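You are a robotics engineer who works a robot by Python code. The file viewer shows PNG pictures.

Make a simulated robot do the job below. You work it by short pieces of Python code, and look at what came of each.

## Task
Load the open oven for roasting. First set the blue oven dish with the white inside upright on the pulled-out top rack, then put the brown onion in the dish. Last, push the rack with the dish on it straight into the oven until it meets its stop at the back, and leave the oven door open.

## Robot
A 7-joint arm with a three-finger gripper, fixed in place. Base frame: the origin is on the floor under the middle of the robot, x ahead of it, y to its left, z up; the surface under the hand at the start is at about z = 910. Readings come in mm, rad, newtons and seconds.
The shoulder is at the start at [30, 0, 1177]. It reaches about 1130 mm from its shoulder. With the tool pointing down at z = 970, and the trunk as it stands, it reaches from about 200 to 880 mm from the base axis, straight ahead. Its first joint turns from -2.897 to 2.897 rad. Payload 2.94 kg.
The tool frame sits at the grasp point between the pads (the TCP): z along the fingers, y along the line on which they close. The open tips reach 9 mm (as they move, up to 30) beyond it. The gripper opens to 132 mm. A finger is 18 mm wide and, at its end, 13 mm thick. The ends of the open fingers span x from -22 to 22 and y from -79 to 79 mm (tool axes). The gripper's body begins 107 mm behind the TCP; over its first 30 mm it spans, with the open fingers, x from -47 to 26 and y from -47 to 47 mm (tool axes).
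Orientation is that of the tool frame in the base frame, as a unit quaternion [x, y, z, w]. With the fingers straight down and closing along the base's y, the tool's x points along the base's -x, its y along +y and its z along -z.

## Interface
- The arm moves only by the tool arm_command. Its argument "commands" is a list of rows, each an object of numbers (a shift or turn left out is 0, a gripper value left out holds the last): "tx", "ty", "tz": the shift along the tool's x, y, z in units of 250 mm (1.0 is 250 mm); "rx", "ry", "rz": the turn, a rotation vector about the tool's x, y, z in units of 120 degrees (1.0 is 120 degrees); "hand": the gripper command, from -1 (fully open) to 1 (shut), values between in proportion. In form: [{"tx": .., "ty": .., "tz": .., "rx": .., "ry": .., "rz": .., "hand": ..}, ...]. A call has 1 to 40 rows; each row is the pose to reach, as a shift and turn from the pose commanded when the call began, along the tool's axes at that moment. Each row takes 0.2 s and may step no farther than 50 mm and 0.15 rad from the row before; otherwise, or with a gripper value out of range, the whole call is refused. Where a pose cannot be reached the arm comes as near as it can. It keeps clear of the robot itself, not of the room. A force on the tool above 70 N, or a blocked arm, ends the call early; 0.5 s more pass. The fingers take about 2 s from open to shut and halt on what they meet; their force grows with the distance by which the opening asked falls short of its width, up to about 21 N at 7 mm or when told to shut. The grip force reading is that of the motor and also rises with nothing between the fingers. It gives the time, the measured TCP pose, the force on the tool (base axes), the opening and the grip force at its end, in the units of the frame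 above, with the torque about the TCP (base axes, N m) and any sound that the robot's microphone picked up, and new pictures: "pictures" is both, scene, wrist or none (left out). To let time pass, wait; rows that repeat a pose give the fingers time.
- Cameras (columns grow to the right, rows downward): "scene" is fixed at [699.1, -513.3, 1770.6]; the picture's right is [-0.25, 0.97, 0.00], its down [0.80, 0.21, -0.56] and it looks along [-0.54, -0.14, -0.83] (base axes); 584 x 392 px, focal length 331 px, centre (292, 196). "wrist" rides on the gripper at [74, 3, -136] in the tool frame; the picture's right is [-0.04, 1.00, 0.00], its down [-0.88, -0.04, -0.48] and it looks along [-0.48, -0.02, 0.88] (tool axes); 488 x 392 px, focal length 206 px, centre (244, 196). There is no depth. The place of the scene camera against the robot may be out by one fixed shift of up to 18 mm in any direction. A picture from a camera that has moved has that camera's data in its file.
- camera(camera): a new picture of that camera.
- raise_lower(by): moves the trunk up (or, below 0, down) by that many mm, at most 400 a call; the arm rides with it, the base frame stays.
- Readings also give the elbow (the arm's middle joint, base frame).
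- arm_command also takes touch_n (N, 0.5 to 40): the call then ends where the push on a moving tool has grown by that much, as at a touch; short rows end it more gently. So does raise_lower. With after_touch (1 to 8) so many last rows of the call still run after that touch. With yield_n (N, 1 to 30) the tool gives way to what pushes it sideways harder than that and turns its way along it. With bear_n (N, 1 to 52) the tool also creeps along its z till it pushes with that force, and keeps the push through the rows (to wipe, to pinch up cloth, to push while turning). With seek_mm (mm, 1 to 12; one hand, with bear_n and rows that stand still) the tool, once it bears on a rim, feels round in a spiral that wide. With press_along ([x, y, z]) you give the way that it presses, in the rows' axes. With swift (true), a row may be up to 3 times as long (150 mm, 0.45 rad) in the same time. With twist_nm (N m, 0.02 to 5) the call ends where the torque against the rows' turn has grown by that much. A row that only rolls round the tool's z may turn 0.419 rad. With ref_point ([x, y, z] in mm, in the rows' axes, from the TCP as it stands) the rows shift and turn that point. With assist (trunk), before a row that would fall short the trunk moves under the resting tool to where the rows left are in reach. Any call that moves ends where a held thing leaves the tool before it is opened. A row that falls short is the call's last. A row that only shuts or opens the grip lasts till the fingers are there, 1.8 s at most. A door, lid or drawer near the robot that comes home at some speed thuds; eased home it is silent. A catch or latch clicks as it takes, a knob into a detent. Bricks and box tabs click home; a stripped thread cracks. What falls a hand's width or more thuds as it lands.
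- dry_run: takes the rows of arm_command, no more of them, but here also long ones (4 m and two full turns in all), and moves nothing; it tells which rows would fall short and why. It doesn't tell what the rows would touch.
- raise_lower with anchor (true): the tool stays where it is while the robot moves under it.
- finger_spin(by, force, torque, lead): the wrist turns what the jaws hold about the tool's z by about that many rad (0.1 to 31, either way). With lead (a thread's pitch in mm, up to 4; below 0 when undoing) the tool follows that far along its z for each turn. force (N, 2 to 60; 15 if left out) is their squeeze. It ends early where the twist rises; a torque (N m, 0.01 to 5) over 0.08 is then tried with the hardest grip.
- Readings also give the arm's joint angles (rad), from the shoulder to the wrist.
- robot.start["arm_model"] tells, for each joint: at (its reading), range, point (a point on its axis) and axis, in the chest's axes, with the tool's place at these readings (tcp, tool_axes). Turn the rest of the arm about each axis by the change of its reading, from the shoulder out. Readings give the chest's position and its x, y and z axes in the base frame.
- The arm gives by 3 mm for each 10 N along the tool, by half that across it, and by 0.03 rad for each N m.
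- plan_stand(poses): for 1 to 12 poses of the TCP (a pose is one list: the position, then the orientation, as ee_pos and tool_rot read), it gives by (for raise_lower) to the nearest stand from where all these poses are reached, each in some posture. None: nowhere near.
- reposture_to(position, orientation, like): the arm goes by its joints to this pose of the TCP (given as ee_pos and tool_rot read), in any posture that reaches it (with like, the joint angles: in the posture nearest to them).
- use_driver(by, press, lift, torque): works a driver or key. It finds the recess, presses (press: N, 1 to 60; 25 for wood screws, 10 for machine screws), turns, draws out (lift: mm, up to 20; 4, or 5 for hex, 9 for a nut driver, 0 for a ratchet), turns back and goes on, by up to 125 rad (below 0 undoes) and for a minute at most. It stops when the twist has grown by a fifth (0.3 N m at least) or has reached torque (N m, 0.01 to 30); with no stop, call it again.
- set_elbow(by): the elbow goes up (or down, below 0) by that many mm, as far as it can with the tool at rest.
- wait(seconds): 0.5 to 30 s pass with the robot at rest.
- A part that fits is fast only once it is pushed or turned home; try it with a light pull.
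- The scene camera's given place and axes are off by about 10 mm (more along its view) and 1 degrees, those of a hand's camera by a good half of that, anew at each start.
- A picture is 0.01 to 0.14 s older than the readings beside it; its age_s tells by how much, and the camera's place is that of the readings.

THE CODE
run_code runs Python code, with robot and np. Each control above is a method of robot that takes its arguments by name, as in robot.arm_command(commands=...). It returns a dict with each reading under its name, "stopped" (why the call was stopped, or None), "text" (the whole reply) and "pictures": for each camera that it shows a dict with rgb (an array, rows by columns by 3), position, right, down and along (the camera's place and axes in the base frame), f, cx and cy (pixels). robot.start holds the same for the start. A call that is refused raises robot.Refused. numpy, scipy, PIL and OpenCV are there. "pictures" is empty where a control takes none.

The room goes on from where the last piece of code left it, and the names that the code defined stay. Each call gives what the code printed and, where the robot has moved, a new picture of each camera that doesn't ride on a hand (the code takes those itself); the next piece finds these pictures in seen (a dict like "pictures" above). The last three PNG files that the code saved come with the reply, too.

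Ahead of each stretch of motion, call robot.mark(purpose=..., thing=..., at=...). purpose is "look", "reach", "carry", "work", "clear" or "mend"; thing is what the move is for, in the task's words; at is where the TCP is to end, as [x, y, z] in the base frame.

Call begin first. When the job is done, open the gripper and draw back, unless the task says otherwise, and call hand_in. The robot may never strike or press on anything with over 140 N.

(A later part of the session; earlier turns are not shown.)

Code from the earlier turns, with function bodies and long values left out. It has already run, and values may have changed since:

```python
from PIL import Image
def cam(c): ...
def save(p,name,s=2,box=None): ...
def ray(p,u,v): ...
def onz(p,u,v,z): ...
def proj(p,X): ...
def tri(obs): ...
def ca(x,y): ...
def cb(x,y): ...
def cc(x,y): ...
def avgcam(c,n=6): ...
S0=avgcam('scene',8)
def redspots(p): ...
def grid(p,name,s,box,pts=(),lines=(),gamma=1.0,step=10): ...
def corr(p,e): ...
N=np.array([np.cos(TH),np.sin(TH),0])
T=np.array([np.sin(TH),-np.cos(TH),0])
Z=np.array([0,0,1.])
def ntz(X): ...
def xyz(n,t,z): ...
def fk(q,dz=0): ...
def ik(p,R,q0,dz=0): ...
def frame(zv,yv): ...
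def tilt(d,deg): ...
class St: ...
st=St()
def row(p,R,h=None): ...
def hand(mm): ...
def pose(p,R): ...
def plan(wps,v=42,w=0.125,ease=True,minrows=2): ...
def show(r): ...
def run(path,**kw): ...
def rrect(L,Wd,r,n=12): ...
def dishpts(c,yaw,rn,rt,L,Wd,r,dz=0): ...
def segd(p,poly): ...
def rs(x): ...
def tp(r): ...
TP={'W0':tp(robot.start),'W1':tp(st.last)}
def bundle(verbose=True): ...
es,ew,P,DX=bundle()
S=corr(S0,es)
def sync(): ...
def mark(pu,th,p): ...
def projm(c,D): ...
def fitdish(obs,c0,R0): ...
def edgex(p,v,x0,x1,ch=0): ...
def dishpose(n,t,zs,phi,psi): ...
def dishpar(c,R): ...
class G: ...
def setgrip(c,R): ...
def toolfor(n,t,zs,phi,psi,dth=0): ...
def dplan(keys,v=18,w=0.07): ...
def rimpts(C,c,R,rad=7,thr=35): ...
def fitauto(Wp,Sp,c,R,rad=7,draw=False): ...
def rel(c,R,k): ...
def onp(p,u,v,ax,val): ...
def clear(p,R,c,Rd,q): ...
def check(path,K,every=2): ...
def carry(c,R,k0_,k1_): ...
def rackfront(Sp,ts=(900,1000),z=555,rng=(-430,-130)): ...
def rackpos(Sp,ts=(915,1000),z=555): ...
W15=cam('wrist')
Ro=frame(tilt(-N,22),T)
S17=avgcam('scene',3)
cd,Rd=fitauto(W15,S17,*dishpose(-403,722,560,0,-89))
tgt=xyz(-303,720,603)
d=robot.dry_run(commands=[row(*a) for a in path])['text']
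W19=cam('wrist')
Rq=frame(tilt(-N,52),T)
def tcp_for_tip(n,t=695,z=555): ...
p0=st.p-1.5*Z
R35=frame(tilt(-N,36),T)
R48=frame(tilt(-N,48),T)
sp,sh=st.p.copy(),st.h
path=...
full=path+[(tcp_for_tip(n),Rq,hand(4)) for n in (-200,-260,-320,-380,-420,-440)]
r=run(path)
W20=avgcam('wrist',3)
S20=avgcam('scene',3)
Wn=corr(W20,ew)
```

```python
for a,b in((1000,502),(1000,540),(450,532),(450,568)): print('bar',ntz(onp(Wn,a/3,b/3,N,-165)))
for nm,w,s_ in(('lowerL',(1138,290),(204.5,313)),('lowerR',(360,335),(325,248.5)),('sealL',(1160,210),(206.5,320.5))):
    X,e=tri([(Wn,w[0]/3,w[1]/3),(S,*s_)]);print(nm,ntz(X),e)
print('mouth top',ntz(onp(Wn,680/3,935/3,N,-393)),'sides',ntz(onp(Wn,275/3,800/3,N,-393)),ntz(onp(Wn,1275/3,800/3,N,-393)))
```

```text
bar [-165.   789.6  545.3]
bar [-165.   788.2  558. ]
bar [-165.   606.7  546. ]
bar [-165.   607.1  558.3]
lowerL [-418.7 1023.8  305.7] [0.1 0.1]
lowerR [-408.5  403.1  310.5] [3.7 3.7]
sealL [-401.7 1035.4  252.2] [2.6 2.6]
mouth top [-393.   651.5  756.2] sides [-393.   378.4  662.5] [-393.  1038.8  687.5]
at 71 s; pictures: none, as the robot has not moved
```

```python
mark('work','top rack',tcp_for_tip(-410,z=553))
ns=-142-np.cumsum([5,8,8,9,12,15,18,19,19,19,19,19,19,18,15,11,7,3]);print(ns)
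r=run([(tcp_for_tip(n,z=553),Rq,hand(4)) for n in ns])
assert r['stopped'] is None and np.linalg.norm(r['contact_force'])<10
r=run([(tcp_for_tip(n,z=553),Rq,hand(4)) for n in np.arange(ns[-1]-3,-440,-3)],touch_n=7)
W21=avgcam('wrist',3);S21=avgcam('scene',3);TP['W21']=tp(r);Wo=corr(W21,ew)
print('tip',ntz(TP['W21'][0]+29*TP['W21'][1][:,2]),rackfront(S21,rng=(-480,-130)))
grid(W21,'a.png',3,(0,0,488,392))
grid(S21,'b.png',5,(160,180,420,392))
```

```text
[-147 -155 -163 -172 -184 -199 -217 -236 -255 -274 -293 -312 -331 -349
 -364 -375 -382 -385]
rows 18 stopped None
clock: 75.4
ee_pos: [235.0, -748.3, 574.1]
tool_rot: [0.83, 0.343, -0.406, 0.17]
contact_force: [0.2, 1.2, 1.0]
wrist_torque: [-0.01, 0.04, -0.03]
opening: 4.0
finger_force: 0.1
joint angles: [1.035, 1.557, 0.517, 0.389, -1.281, 0.923, 2.288]
elbow: [231.2, -344.6, 1039.6]
joints allow a turn about the tool's z of: [0.873, -5.411]
trunk travel left (down, up): [-242.0, 298.0]
chest position: [3.0, -6.5, 1176.8]
chest axes: [[1.0, 0.0, -0.0034], [0.0001, 1.0, 0.0046], [0.0034, -0.0046, 1.0]]
ntz [-363.   695.3  574.1] F [ 1.  -0.7  1. ] tq [0.02, -0.04, -0.03] zax [-0.79, 0.002, -0.613] yax [0.0, 1.0, 0.004]
rows 18 stopped stopped in row 11: the force on the tool changed by as much as was asked; the commanded pose now lies on the row's line, as far along as the tool got
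clock: 78.2
ee_pos: [220.3, -765.5, 570.9]
tool_rot: [0.83, 0.342, -0.407, 0.169]
contact_force: [2.5, 2.1, 1.2]
wrist_torque: [0.0, -0.03, -0.01]
opening: 4.0
finger_force: 0.2
joint angles: [1.066, 1.592, 0.48, 0.368, -1.283, 0.911, 2.253]
elbow: [226.2, -349.4, 1029.3]
joints allow a turn about the tool's z of: [0.873, -5.236]
trunk travel left (down, up): [-242.0, 298.0]
chest position: [3.1, -6.4, 1176.8]
chest axes: [[1.0, -0.0002, -0.0034], [0.0002, 1.0, 0.0044], [0.0034, -0.0044, 1.0]]
stopped in row 11: the force on the tool changed by as much as was asked; the commanded pose now lies on the row's line, as far along as the tool got
ntz [-385.5  697.1  570.9] F [3.3 0.3 1.2] tq [-0.02, 0.02, -0.01] zax [-0.791, -0.001, -0.612] yax [-0.003, 1.0, 0.002]
tip [-408.5  697.   553.2] [(np.float64(-413.0), 134), (np.float64(-321.0), 102), (np.float64(-292.0), 119), (np.float64(-280.0), 110), (np.float64(-258.0), 117)]
at 78 s; pictures: scene, a.png, b.png
```

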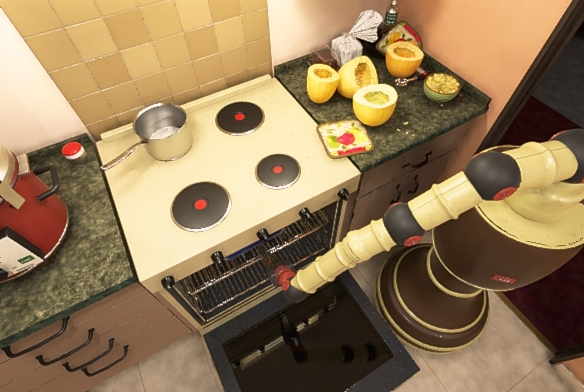

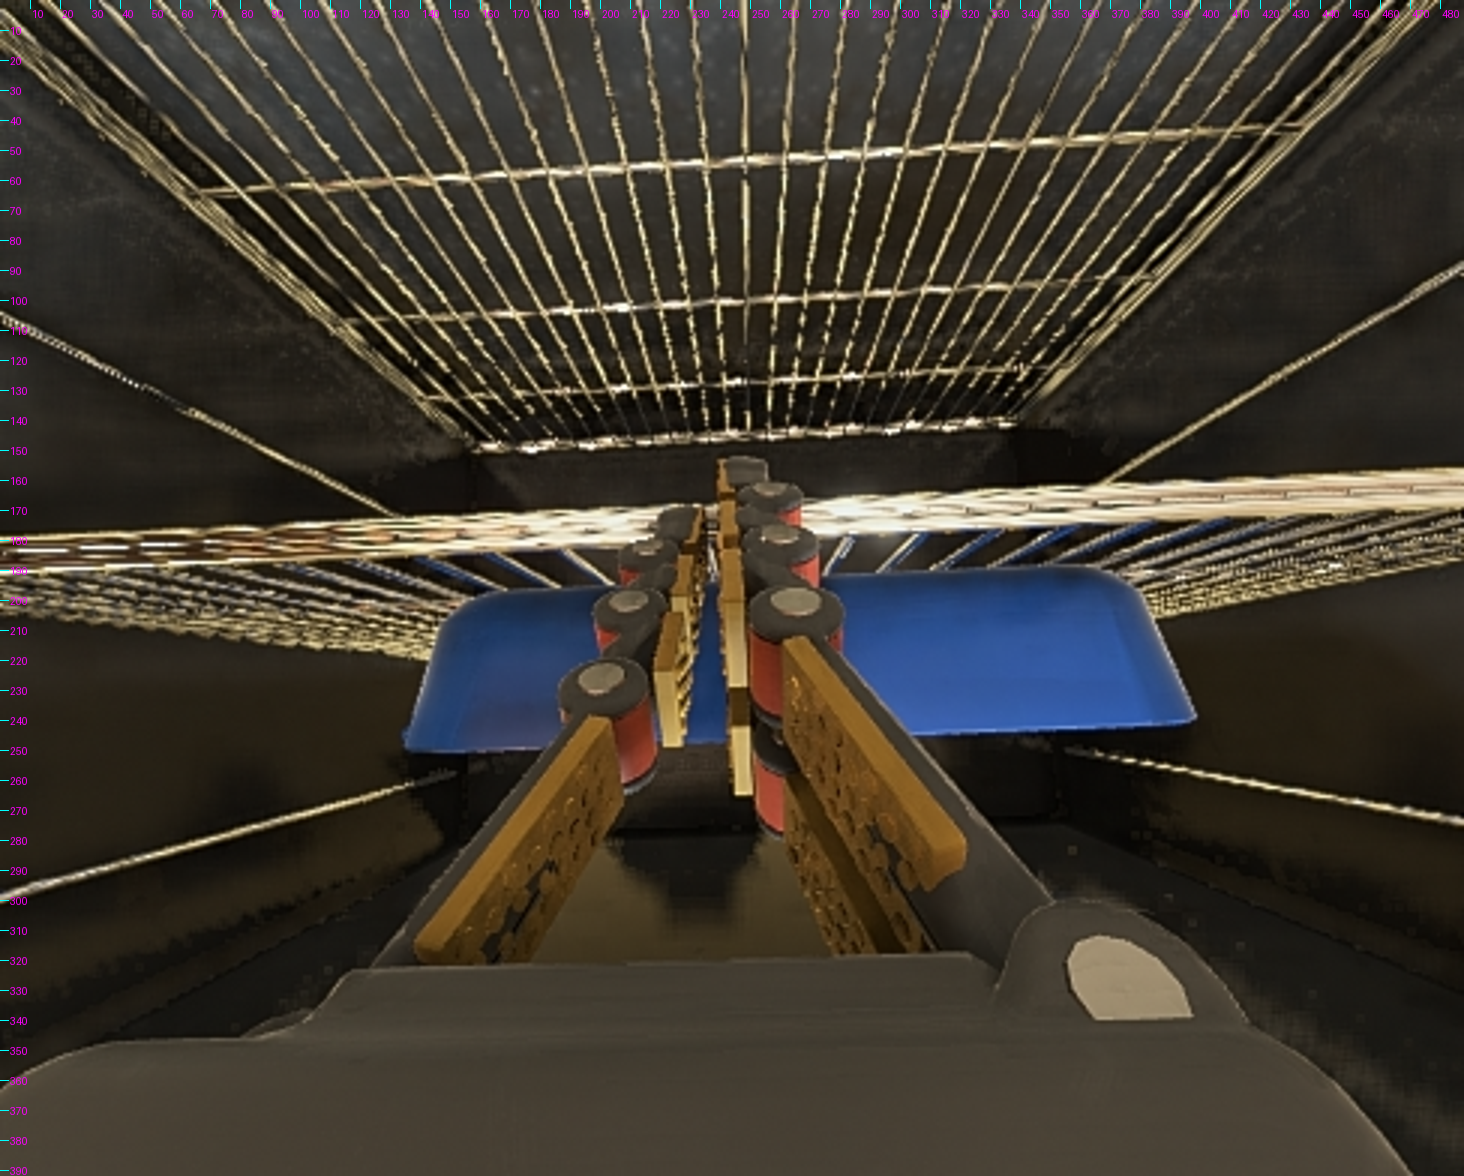

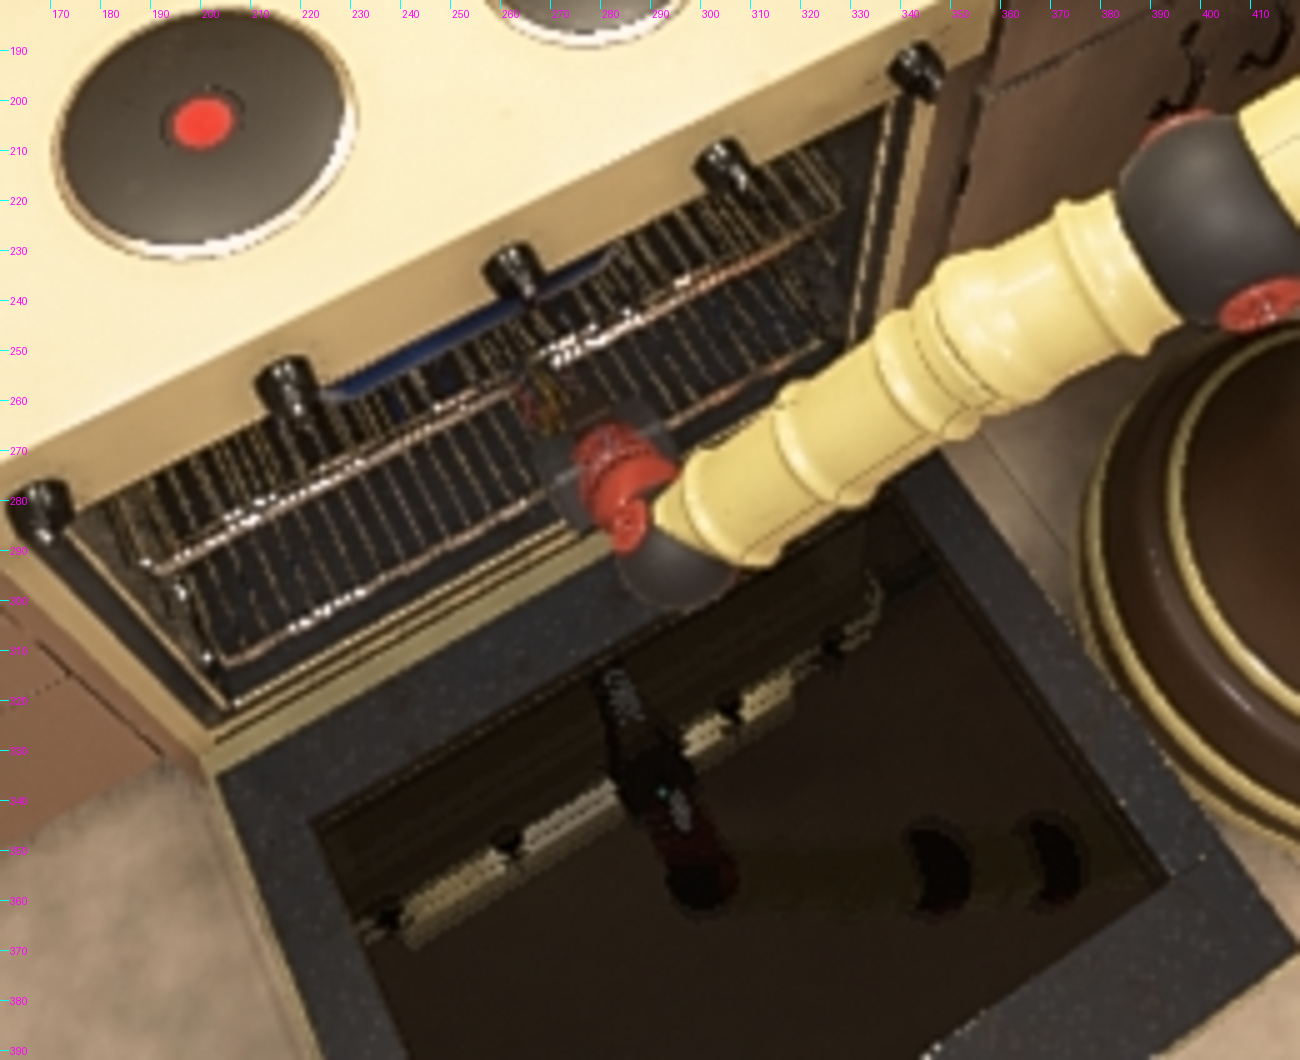

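```python
r=run([(st.p-1.5*N,st.R,hand(4)),(st.p-3*N,st.R,hand(4))])
print('tip',ntz(tp(r)[0]+29*tp(r)[1][:,2]),rackfront(avgcam('scene',3),rng=(-480,-330)))
```

```text
rows 2 stopped None
clock: 79.0
ee_pos: [220.9, -763.9, 572.5]
tool_rot: [0.83, 0.343, -0.405, 0.17]
contact_force: [4.2, 5.6, 1.1]
wrist_torque: [0.07, -0.07, -0.04]
opening: 4.0
finger_force: 0.0
joint angles: [1.068, 1.59, 0.482, 0.368, -1.283, 0.908, 2.251]
elbow: [226.2, -349.4, 1029.3]
joints allow a turn about the tool's z of: [0.873, -5.236]
trunk travel left (down, up): [-242.0, 298.0]
chest position: [3.4, -5.0, 1177.2]
chest axes: [[1.0, 0.0003, -0.0035], [-0.0003, 1.0, 0.0039], [0.0035, -0.0039, 1.0]]
ntz [-384.   696.4  572.5] F [ 6.9 -1.   1.1] tq [0.0, 0.1, -0.04] zax [-0.789, 0.003, -0.614] yax [0.0, 1.0, 0.004]
tip [-406.8  696.4  554.7] [(np.float64(-413.0), 134)]
at 79 s; pictures: scene
```

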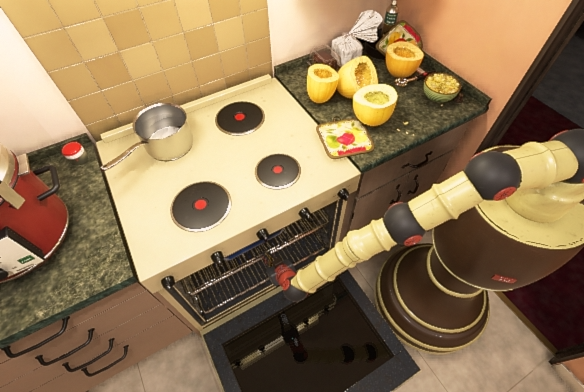

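```python
end=xyz(-170,680,750)
mark('clear','top rack',end)
path=plan([(st.p+50*N+12*Z,Rq,hand(15)),(end,Rq,-1.0)],v=36)
check(path,[None]*len(path),every=3)
r=run(path)
W22=avgcam('wrist',3);S22=avgcam('scene',4)
print(rackfront(S22,rng=(-480,-330)))
Image.fromarray(np.asarray(W22['rgb']).astype(np.uint8)).rotate(180).resize((1464,1176),Image.BICUBIC).save('a.png')
save(S22,'b.png',2.5)
df=np.abs(S22['rgb']-S0['rgb']).mean(2);Image.fromarray(np.clip(df*4,0,255).astype(np.uint8)).resize((1168,784)).save('c.png')
```

```text
0 None tcp [-379.9  697.1  572.3] wr [-168.   697.2  736.4] r 829 e 0.0 [1.06, 1.63, 0.45, 0.35, -1.26, 0.93, 2.23] clear [104.5   nan]
3 None tcp [-297.2  696.2  602.6] wr [-86.  696.2 767.6] r 797 e 0.0 [0.94, 1.42, 0.6, 0.47, -1.24, 0.97, 2.34] clear [126.3   nan]
6 None tcp [-220.9  689.7  667.9] wr [ -9.7 689.7 832.9] r 752 e 0.0 [0.83, 1.17, 0.74, 0.64, -1.19, 1.01, 2.42] clear [151.1   nan]
9 None tcp [-173.7  680.9  742.1] wr [ 37.6 681.  907.1] r 713 e 0.0 [0.76, 0.95, 0.81, 0.79, -1.14, 1.05, 2.44] clear [154.6   nan]
10 None tcp [-170.  680.  750.] wr [ 41.2 680.  914.9] r 709 e 0.0 [0.75, 0.93, 0.82, 0.8, -1.13, 1.05, 2.44] clear [155.8   nan]
rows 11 stopped None
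clock: 81.7
ee_pos: [358.5, -601.4, 750.1]
tool_rot: [0.832, 0.344, -0.403, 0.168]
contact_force: [0.7, 0.6, 0.4]
wrist_torque: [-0.05, -0.01, -0.02]
opening: 132.0
finger_force: 0.0
joint angles: [0.759, 0.888, 0.86, 0.792, -1.14, 1.042, 2.442]
elbow: [312.1, -263.9, 1237.2]
joints allow a turn about the tool's z of: [0.698, -5.585]
trunk travel left (down, up): [-242.0, 298.0]
chest position: [4.7, -3.8, 1177.6]
chest axes: [[1.0, 0.0, -0.0044], [0.0, 1.0, 0.0032], [0.0044, -0.0032, 1.0]]
ntz [-171.8  678.8  750.1] F [0.9 0.1 0.4] tq [-0.04, -0.03, -0.02] zax [-0.785, 0.001, -0.619] yax [-0.0, 1.0, 0.002]
[(np.float64(-413.0), 134)]
at 82 s; pictures: scene, a.png, b.png, c.png
```

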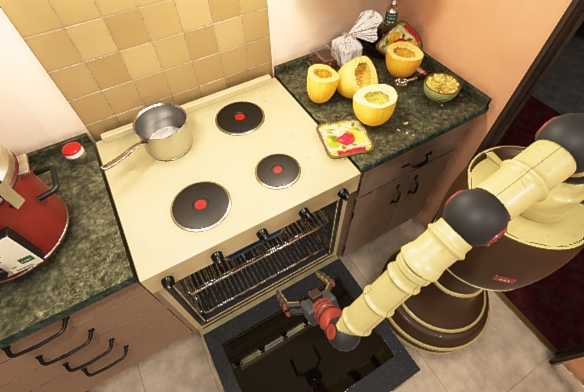

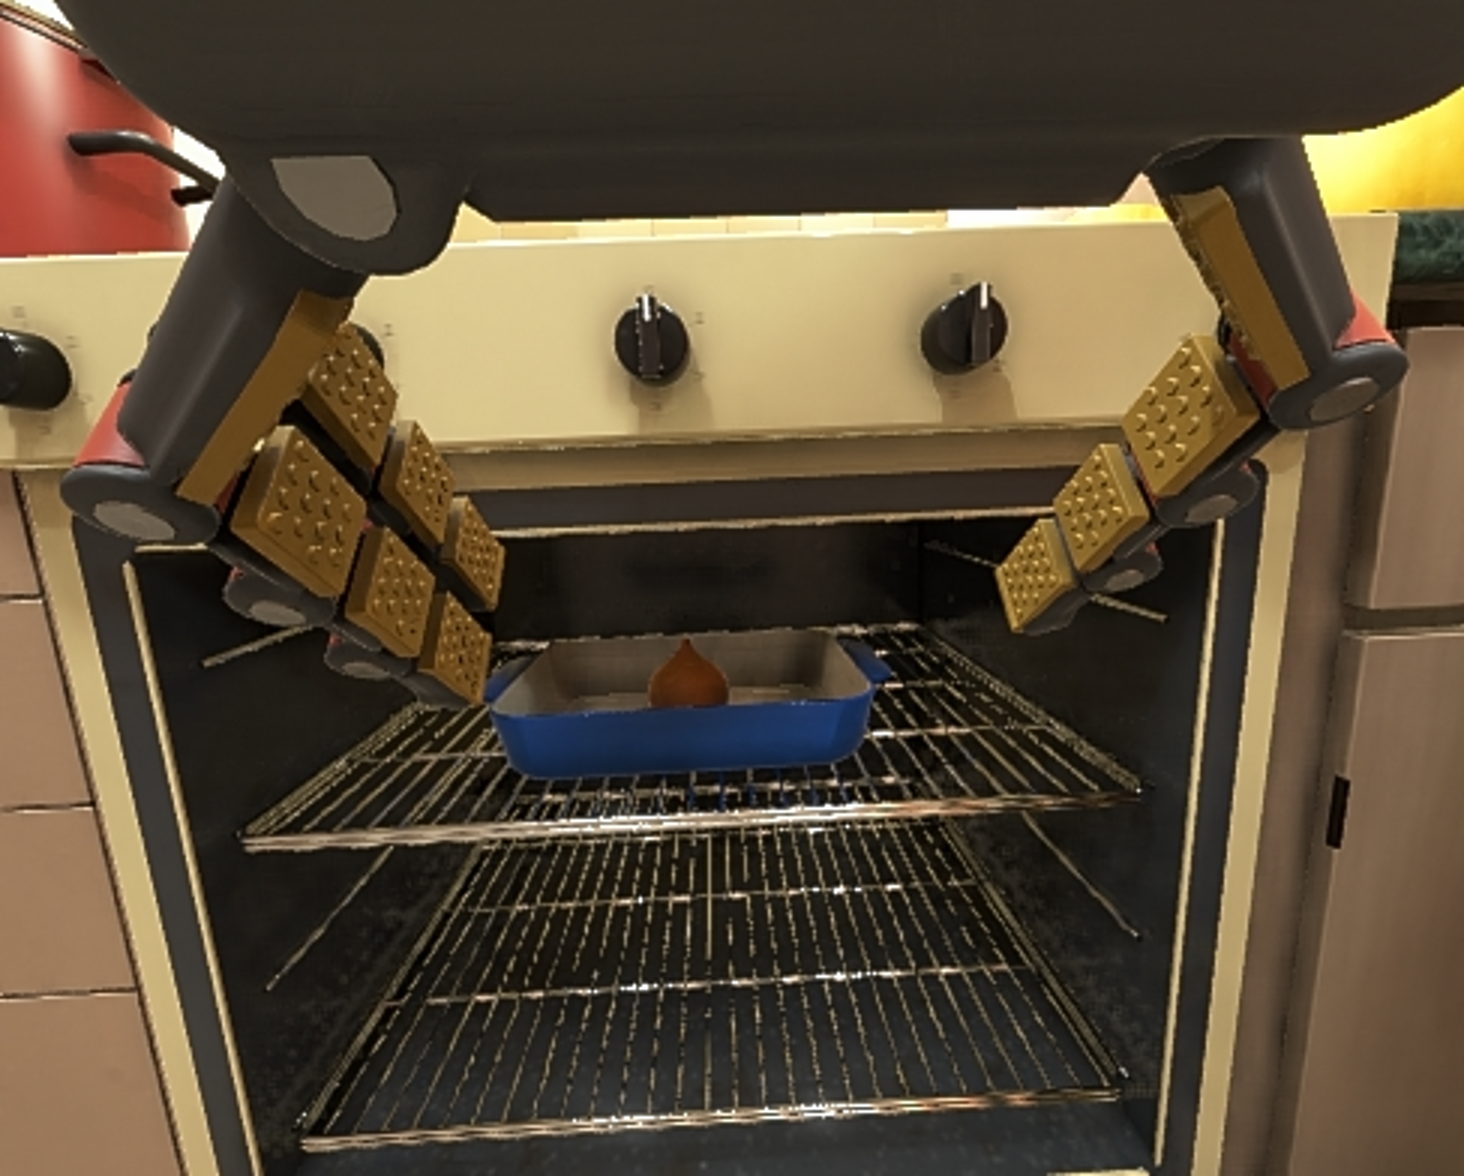

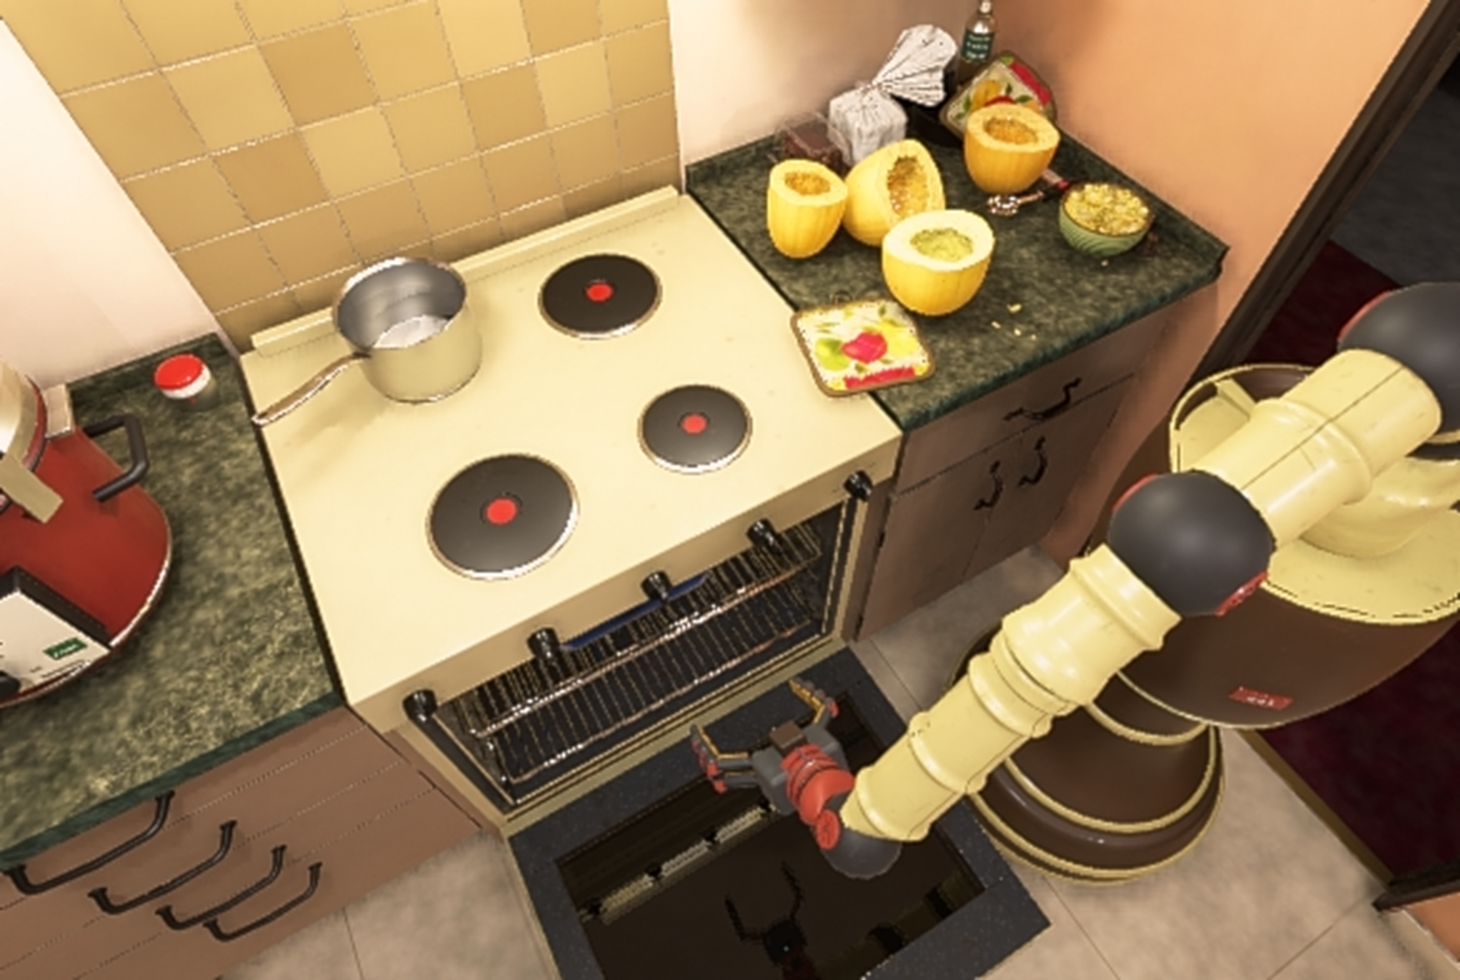

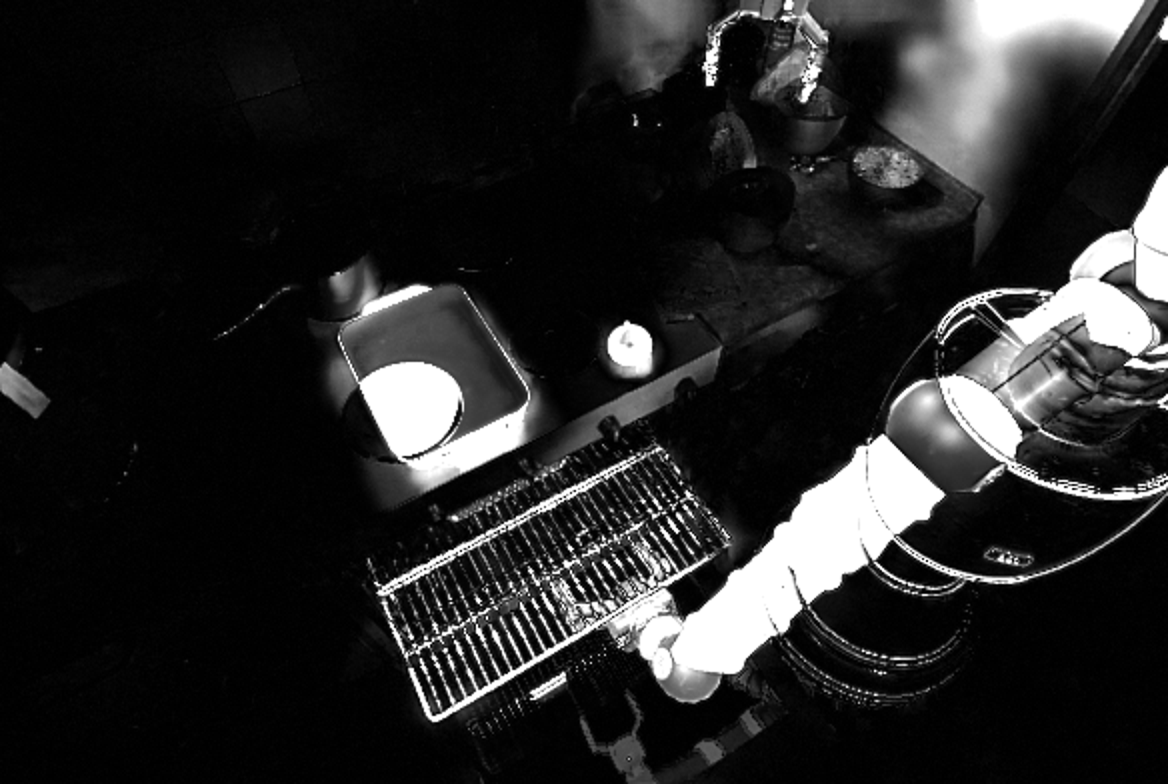

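Request:
hand_in()

```text
Handed in.
```

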